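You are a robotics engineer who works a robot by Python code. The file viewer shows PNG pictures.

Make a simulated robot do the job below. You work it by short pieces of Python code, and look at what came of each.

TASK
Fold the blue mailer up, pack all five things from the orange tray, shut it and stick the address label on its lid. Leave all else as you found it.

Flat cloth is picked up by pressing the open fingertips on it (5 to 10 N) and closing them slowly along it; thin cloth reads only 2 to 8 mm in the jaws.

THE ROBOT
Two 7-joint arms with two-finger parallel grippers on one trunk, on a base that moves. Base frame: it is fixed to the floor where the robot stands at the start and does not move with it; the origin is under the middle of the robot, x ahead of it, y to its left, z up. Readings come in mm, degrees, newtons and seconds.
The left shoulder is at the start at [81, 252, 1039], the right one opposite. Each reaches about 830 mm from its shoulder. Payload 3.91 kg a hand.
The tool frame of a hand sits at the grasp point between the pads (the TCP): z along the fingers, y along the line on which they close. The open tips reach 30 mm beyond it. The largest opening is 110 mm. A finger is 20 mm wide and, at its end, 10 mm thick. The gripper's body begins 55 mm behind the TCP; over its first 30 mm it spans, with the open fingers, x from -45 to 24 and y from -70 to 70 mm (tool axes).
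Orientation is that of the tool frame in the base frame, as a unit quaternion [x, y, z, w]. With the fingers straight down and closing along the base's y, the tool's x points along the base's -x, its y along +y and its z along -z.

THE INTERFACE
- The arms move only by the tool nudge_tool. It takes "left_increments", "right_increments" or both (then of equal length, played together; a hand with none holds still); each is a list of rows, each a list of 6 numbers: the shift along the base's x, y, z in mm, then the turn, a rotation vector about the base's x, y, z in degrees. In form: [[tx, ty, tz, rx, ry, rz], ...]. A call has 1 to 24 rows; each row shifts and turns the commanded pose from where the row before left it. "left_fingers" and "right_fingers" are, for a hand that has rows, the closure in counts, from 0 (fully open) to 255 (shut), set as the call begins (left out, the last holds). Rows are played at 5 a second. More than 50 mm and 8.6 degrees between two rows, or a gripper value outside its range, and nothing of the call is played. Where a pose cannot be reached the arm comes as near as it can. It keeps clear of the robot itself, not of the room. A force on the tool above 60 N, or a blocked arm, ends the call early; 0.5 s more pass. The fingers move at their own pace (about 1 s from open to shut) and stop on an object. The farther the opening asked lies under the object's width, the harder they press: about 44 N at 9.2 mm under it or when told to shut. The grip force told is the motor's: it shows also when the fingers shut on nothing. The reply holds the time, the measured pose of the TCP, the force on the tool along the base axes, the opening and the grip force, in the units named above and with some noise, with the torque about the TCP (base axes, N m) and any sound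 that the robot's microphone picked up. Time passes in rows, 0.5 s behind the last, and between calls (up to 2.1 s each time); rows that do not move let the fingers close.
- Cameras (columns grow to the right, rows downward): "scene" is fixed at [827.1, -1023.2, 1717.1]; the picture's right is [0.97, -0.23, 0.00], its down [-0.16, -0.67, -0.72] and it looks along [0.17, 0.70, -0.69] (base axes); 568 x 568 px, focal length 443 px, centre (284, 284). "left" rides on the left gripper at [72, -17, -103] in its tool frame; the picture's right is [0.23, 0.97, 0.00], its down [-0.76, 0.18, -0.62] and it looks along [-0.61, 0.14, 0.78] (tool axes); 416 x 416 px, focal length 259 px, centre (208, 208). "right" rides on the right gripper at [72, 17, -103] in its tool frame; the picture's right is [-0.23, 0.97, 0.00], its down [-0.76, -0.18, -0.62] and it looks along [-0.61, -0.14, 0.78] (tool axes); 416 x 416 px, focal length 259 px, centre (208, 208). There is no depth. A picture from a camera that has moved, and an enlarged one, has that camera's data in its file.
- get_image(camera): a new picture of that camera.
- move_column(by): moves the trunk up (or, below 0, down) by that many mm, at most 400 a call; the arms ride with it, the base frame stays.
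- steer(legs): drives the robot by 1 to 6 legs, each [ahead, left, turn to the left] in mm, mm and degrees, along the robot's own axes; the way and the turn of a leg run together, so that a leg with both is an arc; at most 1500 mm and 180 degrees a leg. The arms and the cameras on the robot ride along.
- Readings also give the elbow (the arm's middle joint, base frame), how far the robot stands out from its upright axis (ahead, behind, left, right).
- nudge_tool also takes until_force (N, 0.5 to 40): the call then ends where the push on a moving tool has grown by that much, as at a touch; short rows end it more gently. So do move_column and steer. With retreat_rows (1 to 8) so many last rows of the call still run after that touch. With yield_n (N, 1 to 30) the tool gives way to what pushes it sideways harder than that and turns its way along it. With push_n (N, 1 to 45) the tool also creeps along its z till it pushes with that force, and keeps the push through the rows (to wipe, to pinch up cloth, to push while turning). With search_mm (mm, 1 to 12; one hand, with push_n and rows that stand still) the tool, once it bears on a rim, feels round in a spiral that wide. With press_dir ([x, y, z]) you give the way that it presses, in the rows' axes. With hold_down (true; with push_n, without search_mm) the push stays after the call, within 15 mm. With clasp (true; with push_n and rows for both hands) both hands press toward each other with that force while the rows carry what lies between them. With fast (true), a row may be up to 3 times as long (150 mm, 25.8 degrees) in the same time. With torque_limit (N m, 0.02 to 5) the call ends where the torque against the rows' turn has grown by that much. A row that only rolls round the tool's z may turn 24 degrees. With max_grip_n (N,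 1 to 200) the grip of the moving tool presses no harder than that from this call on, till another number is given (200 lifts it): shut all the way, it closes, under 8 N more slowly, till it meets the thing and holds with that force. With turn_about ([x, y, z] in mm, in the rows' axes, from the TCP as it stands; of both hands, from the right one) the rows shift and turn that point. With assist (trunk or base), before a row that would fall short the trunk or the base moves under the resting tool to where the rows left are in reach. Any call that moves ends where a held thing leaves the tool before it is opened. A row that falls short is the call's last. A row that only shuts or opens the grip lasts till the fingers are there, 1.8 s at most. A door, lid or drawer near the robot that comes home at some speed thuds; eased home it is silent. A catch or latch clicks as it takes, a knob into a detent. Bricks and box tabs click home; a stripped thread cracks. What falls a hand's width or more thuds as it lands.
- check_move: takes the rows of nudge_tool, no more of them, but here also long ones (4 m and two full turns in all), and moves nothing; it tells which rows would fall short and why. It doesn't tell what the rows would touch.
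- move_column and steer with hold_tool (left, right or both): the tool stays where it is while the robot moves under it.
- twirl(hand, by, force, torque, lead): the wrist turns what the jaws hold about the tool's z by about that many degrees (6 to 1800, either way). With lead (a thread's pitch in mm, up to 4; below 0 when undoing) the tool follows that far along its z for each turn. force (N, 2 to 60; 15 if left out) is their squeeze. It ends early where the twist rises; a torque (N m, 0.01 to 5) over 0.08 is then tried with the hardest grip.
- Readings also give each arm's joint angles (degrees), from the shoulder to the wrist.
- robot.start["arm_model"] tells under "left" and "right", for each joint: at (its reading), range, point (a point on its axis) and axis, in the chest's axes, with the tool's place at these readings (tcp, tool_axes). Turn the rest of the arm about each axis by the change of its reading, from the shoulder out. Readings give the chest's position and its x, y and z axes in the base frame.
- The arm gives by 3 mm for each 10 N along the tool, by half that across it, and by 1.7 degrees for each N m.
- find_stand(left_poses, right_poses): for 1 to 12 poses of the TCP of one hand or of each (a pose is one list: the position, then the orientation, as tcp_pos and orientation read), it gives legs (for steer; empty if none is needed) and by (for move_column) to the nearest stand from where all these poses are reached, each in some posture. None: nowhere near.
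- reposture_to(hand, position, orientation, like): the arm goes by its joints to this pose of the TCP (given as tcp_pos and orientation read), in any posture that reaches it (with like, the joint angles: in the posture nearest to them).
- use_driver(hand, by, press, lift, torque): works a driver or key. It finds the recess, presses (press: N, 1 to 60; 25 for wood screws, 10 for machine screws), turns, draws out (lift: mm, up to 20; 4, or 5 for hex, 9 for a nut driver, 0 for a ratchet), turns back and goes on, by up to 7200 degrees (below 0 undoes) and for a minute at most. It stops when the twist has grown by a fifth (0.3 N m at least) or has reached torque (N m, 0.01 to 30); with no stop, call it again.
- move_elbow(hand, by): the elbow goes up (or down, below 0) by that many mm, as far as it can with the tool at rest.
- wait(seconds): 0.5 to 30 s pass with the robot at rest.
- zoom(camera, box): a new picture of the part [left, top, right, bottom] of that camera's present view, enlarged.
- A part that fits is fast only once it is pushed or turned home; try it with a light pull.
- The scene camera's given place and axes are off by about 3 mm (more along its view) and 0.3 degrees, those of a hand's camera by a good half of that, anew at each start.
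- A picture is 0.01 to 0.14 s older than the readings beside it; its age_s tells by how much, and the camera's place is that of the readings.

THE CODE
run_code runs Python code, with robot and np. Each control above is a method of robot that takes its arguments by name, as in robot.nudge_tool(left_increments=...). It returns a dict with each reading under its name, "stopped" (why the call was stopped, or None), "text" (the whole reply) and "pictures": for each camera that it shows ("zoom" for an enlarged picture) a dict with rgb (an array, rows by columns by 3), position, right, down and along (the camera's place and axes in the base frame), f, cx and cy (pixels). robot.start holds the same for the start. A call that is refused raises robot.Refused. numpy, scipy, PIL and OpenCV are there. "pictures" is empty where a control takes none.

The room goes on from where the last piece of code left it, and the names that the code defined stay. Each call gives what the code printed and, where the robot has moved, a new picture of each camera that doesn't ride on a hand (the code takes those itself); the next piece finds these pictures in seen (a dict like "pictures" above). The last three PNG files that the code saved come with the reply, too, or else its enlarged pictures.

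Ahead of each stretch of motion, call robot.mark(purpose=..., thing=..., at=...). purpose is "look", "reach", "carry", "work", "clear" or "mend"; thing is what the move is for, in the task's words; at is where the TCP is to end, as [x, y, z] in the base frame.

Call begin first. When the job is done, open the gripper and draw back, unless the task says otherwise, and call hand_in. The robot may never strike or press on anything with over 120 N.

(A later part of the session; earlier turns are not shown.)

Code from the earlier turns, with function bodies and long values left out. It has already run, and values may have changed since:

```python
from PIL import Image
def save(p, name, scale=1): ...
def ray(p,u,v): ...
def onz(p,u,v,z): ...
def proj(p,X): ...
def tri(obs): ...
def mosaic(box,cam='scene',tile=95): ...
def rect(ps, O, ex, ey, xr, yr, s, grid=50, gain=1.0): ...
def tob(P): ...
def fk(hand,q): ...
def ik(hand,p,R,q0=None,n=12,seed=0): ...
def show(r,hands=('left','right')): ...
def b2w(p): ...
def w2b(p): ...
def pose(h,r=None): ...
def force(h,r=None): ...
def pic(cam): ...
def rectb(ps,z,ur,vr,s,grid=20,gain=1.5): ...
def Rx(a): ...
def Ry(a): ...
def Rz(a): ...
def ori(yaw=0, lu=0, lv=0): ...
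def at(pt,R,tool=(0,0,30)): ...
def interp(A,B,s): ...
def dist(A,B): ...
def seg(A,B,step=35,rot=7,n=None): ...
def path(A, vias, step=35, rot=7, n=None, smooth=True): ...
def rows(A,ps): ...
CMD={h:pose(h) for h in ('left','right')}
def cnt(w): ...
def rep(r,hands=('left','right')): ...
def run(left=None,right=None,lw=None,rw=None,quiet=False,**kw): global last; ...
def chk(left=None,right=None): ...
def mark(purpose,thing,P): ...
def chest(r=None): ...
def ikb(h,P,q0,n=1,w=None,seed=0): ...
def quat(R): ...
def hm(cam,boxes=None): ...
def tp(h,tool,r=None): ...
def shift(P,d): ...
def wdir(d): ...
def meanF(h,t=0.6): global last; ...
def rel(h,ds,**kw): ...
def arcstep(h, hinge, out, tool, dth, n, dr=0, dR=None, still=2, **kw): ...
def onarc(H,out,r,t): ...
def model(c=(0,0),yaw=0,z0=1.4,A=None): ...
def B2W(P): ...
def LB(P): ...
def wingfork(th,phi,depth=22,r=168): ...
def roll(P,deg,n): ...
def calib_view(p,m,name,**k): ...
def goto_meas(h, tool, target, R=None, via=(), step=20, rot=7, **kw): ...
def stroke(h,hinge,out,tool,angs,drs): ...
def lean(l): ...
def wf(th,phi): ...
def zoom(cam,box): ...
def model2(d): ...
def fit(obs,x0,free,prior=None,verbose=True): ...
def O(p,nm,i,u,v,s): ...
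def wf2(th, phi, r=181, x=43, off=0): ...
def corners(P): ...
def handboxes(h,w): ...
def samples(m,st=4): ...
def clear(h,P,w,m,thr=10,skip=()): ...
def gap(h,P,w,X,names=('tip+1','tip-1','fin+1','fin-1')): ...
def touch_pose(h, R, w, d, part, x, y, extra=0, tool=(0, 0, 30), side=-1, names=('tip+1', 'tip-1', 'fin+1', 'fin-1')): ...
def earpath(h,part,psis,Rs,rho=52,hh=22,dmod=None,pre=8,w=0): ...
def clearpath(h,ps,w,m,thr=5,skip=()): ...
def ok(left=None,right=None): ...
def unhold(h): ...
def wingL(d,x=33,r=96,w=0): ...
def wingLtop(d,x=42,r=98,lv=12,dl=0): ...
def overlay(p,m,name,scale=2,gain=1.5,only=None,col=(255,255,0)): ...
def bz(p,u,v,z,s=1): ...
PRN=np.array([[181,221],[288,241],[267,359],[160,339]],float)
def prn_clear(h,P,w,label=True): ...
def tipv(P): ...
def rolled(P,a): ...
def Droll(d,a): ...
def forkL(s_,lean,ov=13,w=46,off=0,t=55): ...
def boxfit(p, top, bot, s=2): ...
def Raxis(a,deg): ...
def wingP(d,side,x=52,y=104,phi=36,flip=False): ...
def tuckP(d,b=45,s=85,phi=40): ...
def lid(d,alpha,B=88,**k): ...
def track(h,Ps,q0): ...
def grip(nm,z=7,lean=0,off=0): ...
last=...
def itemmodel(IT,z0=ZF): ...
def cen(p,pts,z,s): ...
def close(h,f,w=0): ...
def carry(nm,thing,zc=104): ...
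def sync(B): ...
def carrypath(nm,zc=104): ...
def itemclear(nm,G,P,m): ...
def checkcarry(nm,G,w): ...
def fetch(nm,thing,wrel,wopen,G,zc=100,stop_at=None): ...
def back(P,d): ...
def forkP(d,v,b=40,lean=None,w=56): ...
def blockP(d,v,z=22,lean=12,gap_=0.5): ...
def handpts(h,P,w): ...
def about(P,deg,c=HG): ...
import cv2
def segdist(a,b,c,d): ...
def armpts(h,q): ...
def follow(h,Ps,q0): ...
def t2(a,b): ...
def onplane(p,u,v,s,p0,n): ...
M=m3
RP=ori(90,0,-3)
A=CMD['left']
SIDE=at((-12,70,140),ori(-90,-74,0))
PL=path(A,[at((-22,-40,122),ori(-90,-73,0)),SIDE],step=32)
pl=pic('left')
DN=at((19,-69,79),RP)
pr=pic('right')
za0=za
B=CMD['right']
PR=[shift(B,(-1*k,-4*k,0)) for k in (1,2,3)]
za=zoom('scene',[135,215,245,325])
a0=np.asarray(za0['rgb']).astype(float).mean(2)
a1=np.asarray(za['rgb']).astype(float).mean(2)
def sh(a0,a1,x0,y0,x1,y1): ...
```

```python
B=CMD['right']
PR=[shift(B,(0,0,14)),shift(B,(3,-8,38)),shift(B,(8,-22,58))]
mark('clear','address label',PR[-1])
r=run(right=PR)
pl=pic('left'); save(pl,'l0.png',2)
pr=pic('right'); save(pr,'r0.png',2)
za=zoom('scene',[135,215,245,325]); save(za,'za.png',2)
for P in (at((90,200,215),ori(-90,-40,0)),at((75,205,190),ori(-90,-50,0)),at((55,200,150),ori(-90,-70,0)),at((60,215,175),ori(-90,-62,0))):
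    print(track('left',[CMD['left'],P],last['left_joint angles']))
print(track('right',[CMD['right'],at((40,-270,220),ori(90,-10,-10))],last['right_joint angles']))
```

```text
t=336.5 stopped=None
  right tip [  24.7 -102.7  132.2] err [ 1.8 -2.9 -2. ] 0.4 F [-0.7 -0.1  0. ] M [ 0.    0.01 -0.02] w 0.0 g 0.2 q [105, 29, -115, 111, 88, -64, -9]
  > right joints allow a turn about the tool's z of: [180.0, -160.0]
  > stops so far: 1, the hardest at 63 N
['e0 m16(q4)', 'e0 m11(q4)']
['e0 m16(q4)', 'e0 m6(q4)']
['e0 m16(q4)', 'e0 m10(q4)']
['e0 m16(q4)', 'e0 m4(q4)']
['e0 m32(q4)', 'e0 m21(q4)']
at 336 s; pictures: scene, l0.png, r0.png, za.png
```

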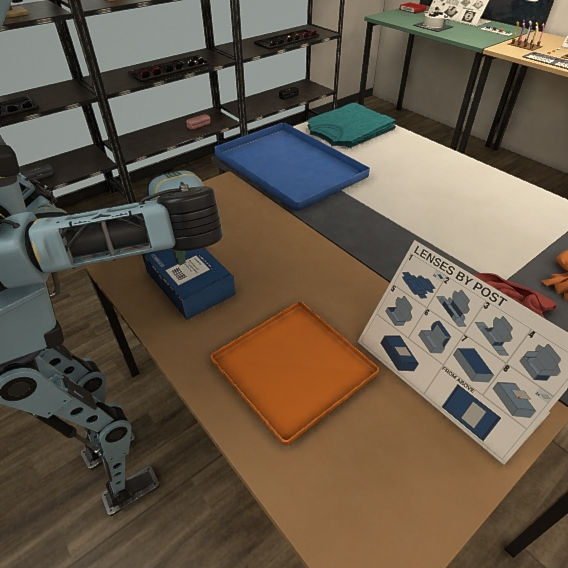

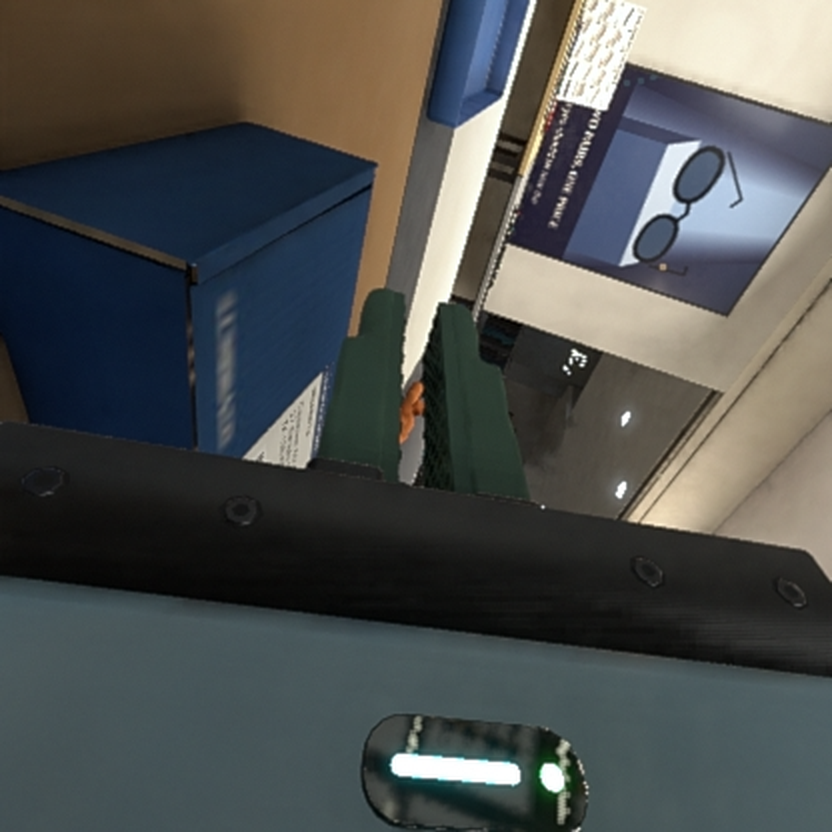

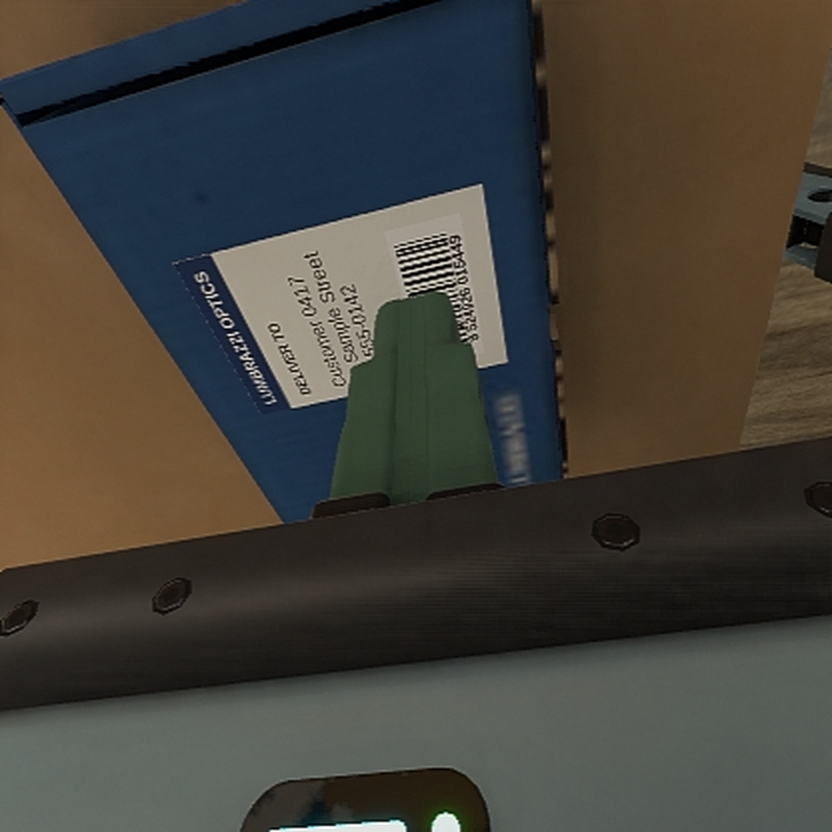

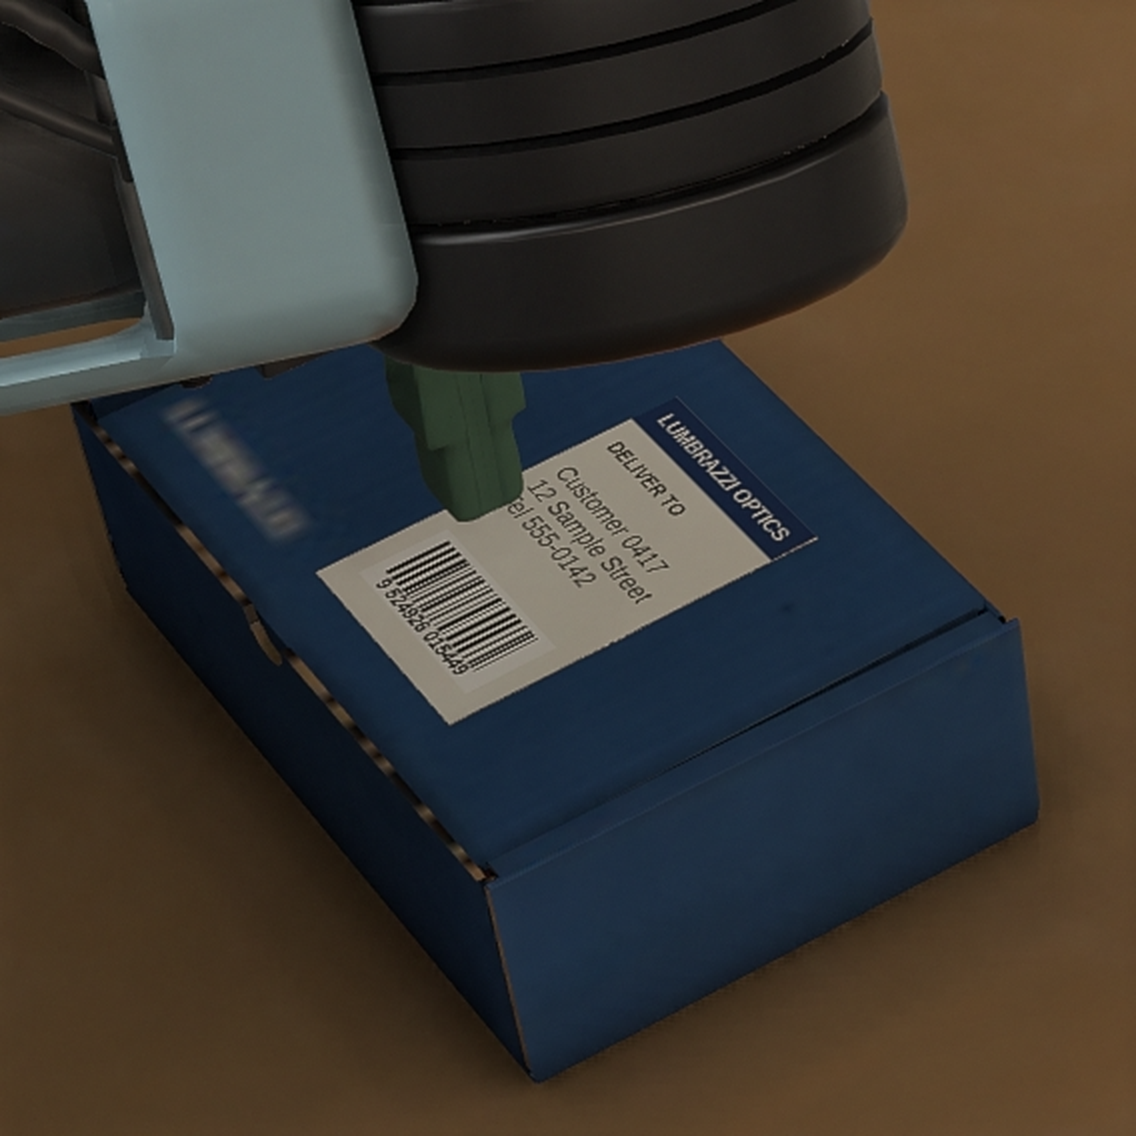

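```python
FL=at((95,205,220),ori(-90,-38,0)); FR=at((40,-280,225),ori(90,-8,-10))
PL=path(CMD['left'],[FL],n=7); PR=path(CMD['right'],[FR],n=7)
print([prn_clear('left',a,80,False) for a in PL],[clear('left',a,80,M,15)[:1] for a in PL],track('left',[CMD['left']]+PL,last['left_joint angles']))
if ok(left=PL,right=PR):
    mark('clear','blue mailer',FR)
    r=run(left=PL,right=PR,lw=80,rw=80)
pl=pic('left'); save(pl,'l0.png',2)
pr=pic('right'); save(pr,'r0.png',2)
ps=pic('scene'); save(ps,'s0.png',2)
```

```text
[229.0, 212.0, 197.0, 185.0, 176.0, 171.0, 169.0] [[], [], [], [], [], [], []] ['e0 m16(q4)', 'e0 m11(q4)', 'e0 m7(q4)', 'e0 m5(q4)', 'e0 m5(q4)', 'e0 m6(q4)', 'e0 m8(q4)', 'e0 m12(q4)']
t=338.4 stopped=None
  left tip [ 91.8 203.8 220.1] err [-3.3 -1.2  0.1] 0.2 F [ 0.2 -0.3 -0.3] M [-0.04  0.03  0.04] w 79.7 g 0.0 q [56, 46, -53, 132, 33, -96, -26]
  right tip [  39.6 -281.6  222. ] err [-0.2 -1.4 -3. ] 0.5 F [-0.6  0.5  0.4] M [-0.02 -0.01 -0.02] w 79.9 g 0.1 q [118, 65, -115, 121, 92, -67, -36]
  > left joints allow a turn about the tool's z of: [190.0, -210.0]
  > right joints allow a turn about the tool's z of: [200.0, -130.0]
  > stops so far: 1, the hardest at 63 N
at 338 s; pictures: scene, l0.png, r0.png, s0.png
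```

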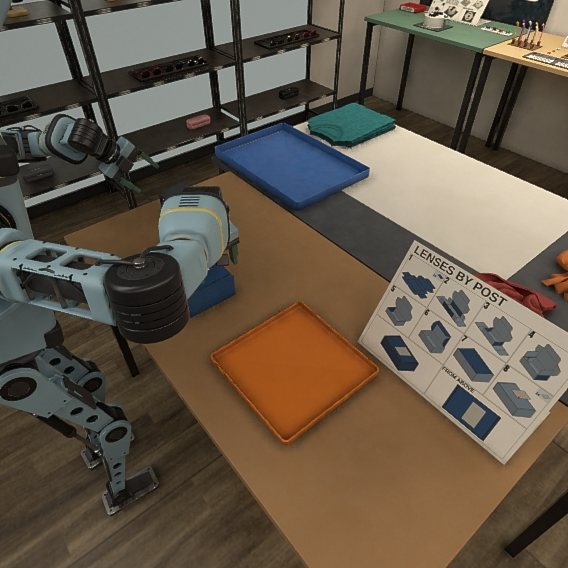

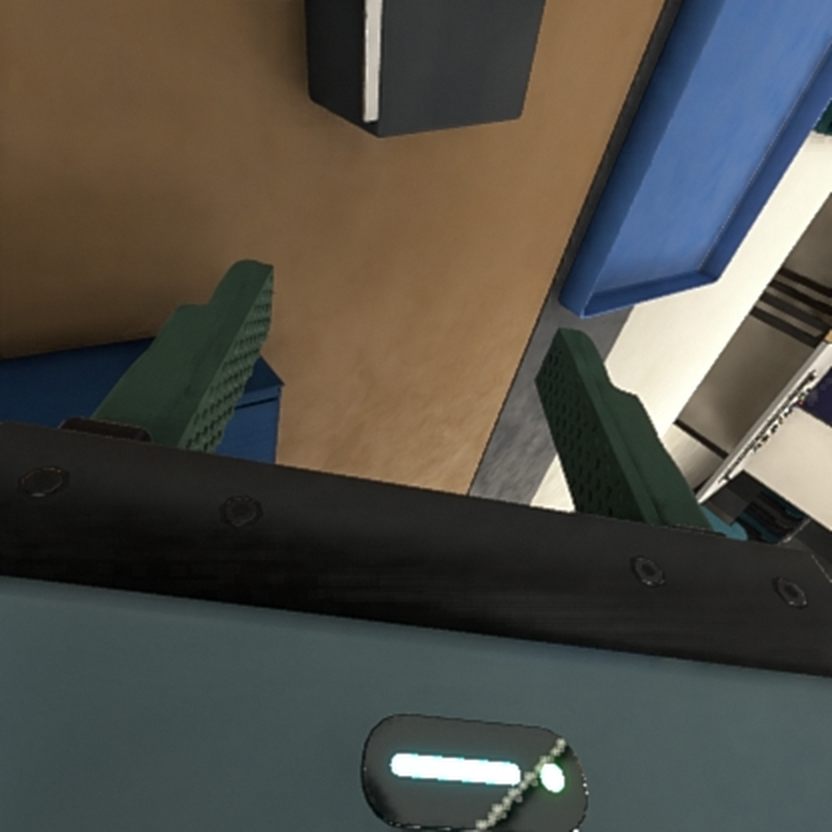

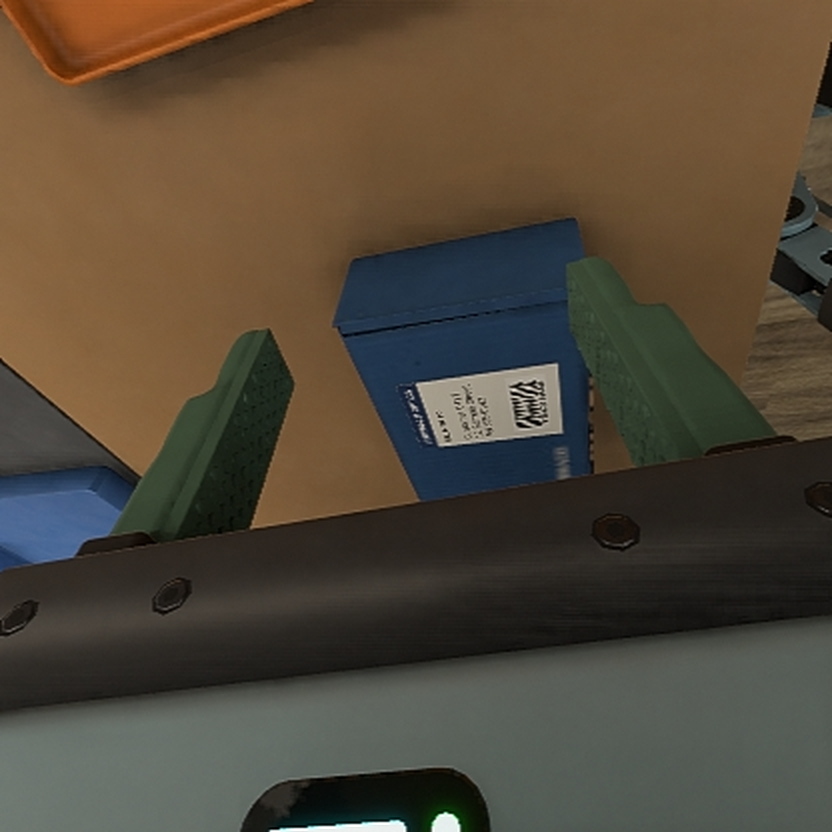

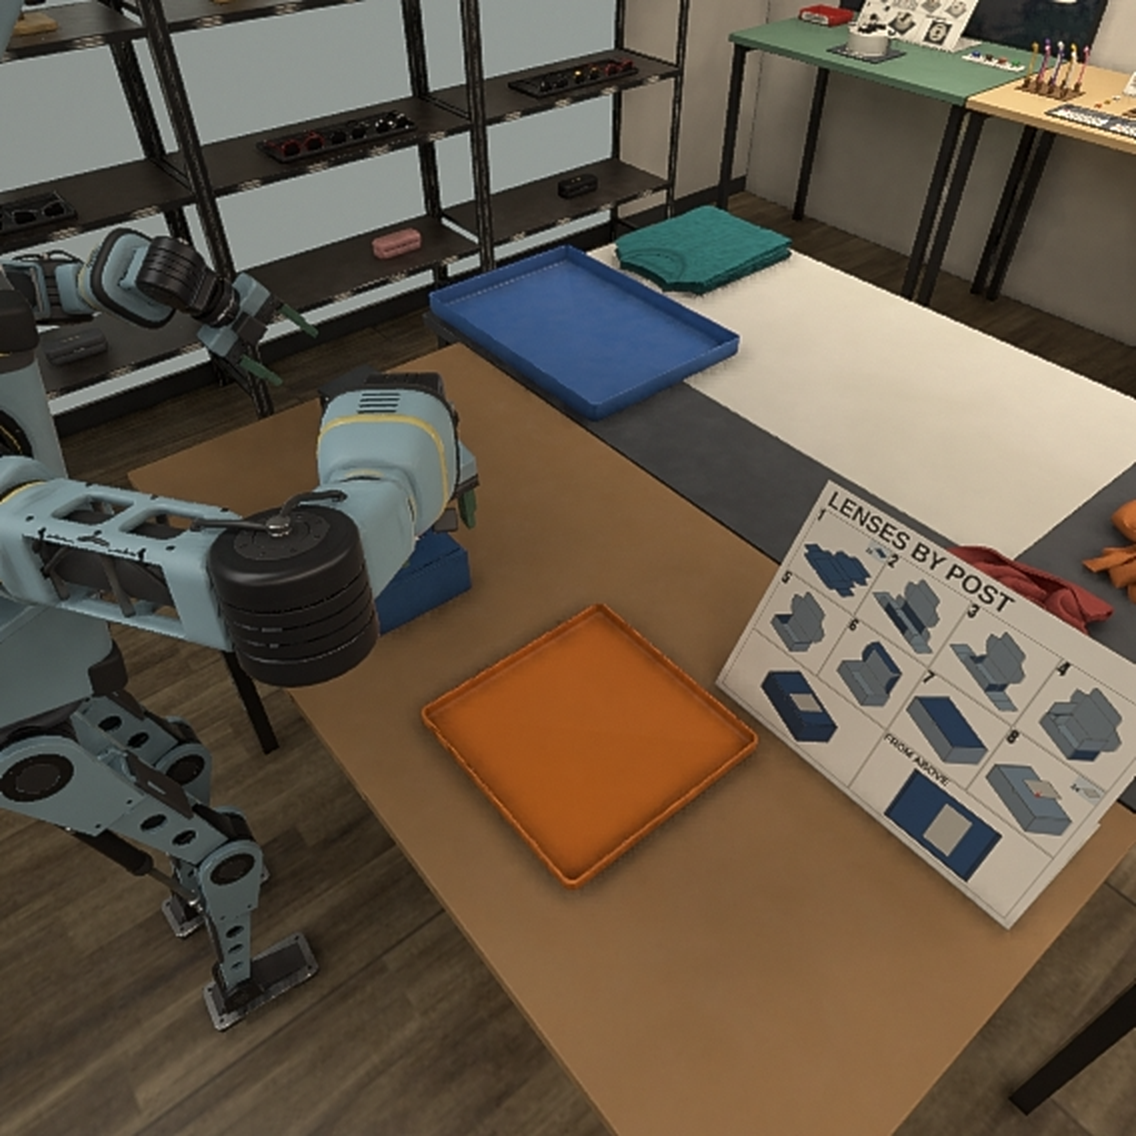

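```python
zb=zoom('right',[155,100,310,255]); save(zb,'zb.png',2.5)
s0=robot.start['pictures']['scene']
a=np.asarray(s0['rgb']).astype(np.uint8); b=np.asarray(ps['rgb']).astype(np.uint8)
Image.fromarray(np.concatenate([a,b],1)).resize((1704,852),Image.LANCZOS).save('cmp.png')
print('printer front-right top corner now',cen(pl,[(380,135),(523,118)],74,2)[0], PRN[:2])
```

```text
printer front-right top corner now [[179.3 220.9  74. ]
 [285.7 238.3  74. ]] [[181. 221.]
 [288. 241.]]
at 338 s; pictures: zb.png, cmp.png
```

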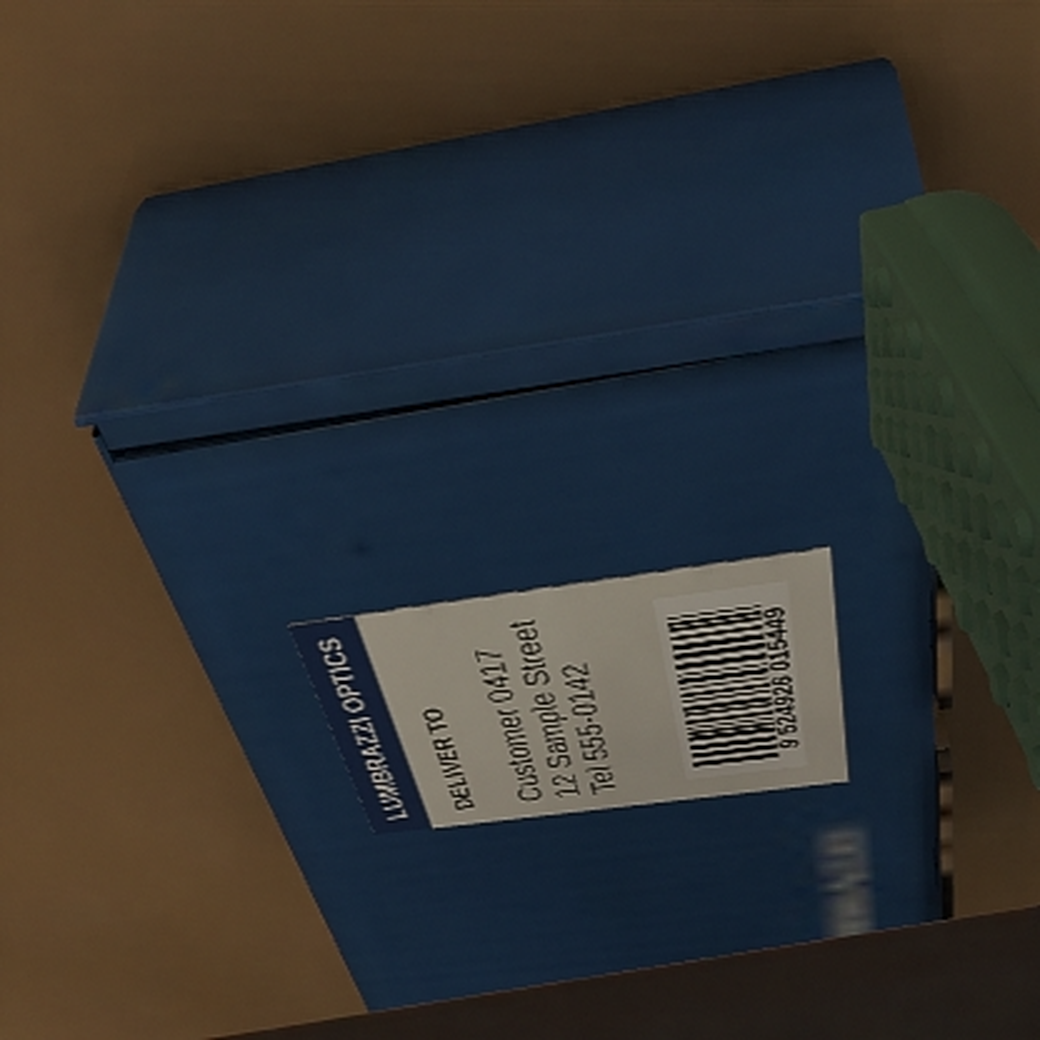

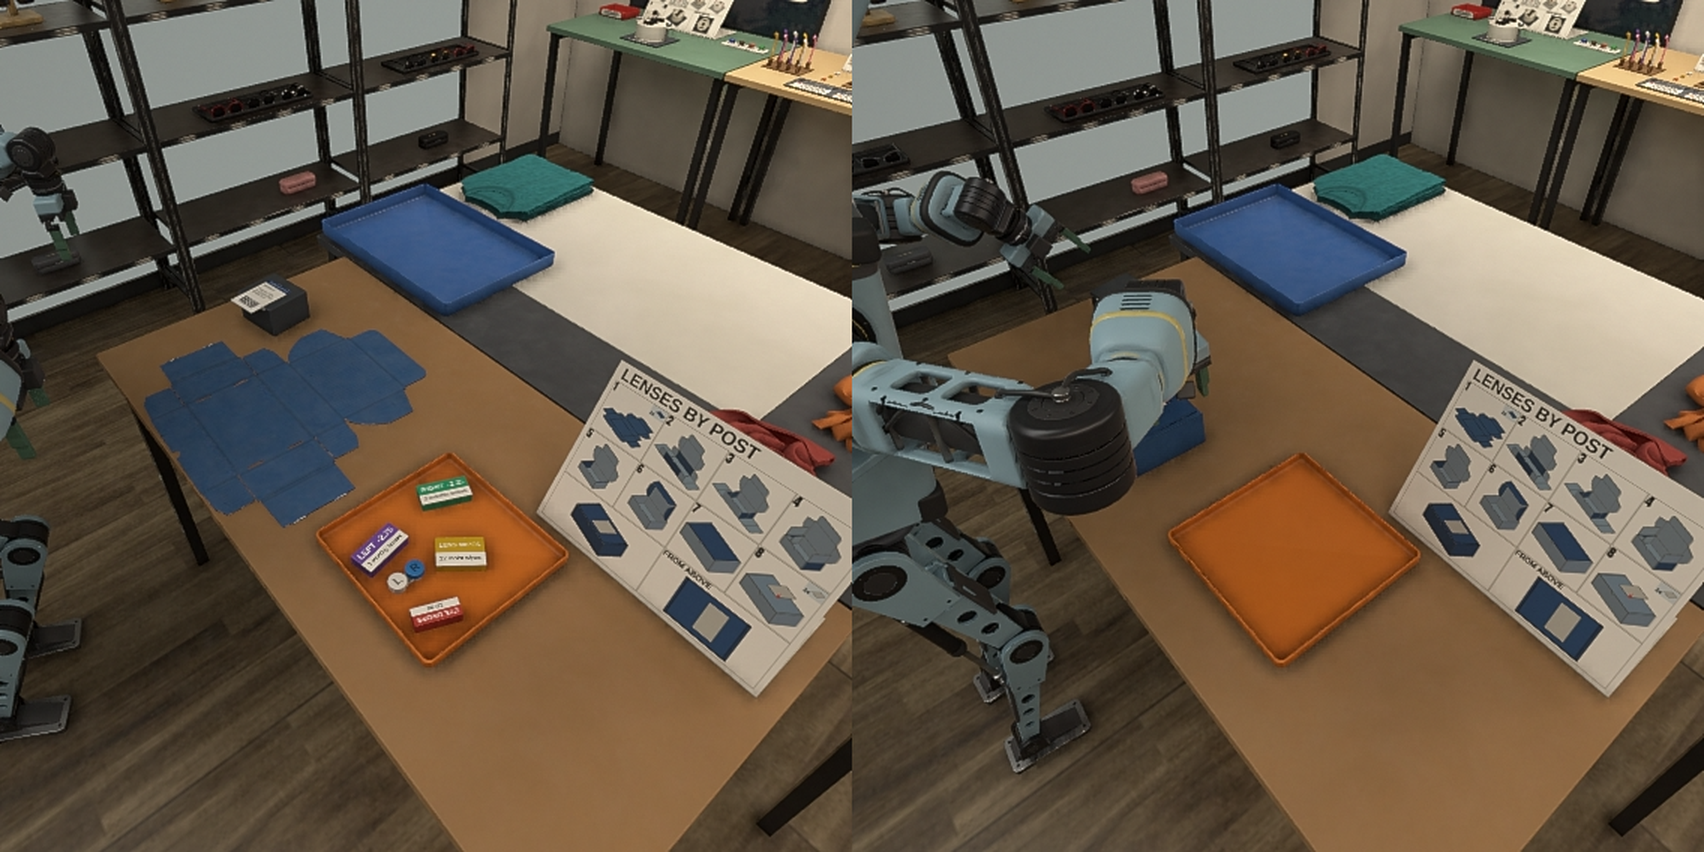

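Request:
hand_in()

```text
Handed in.
```

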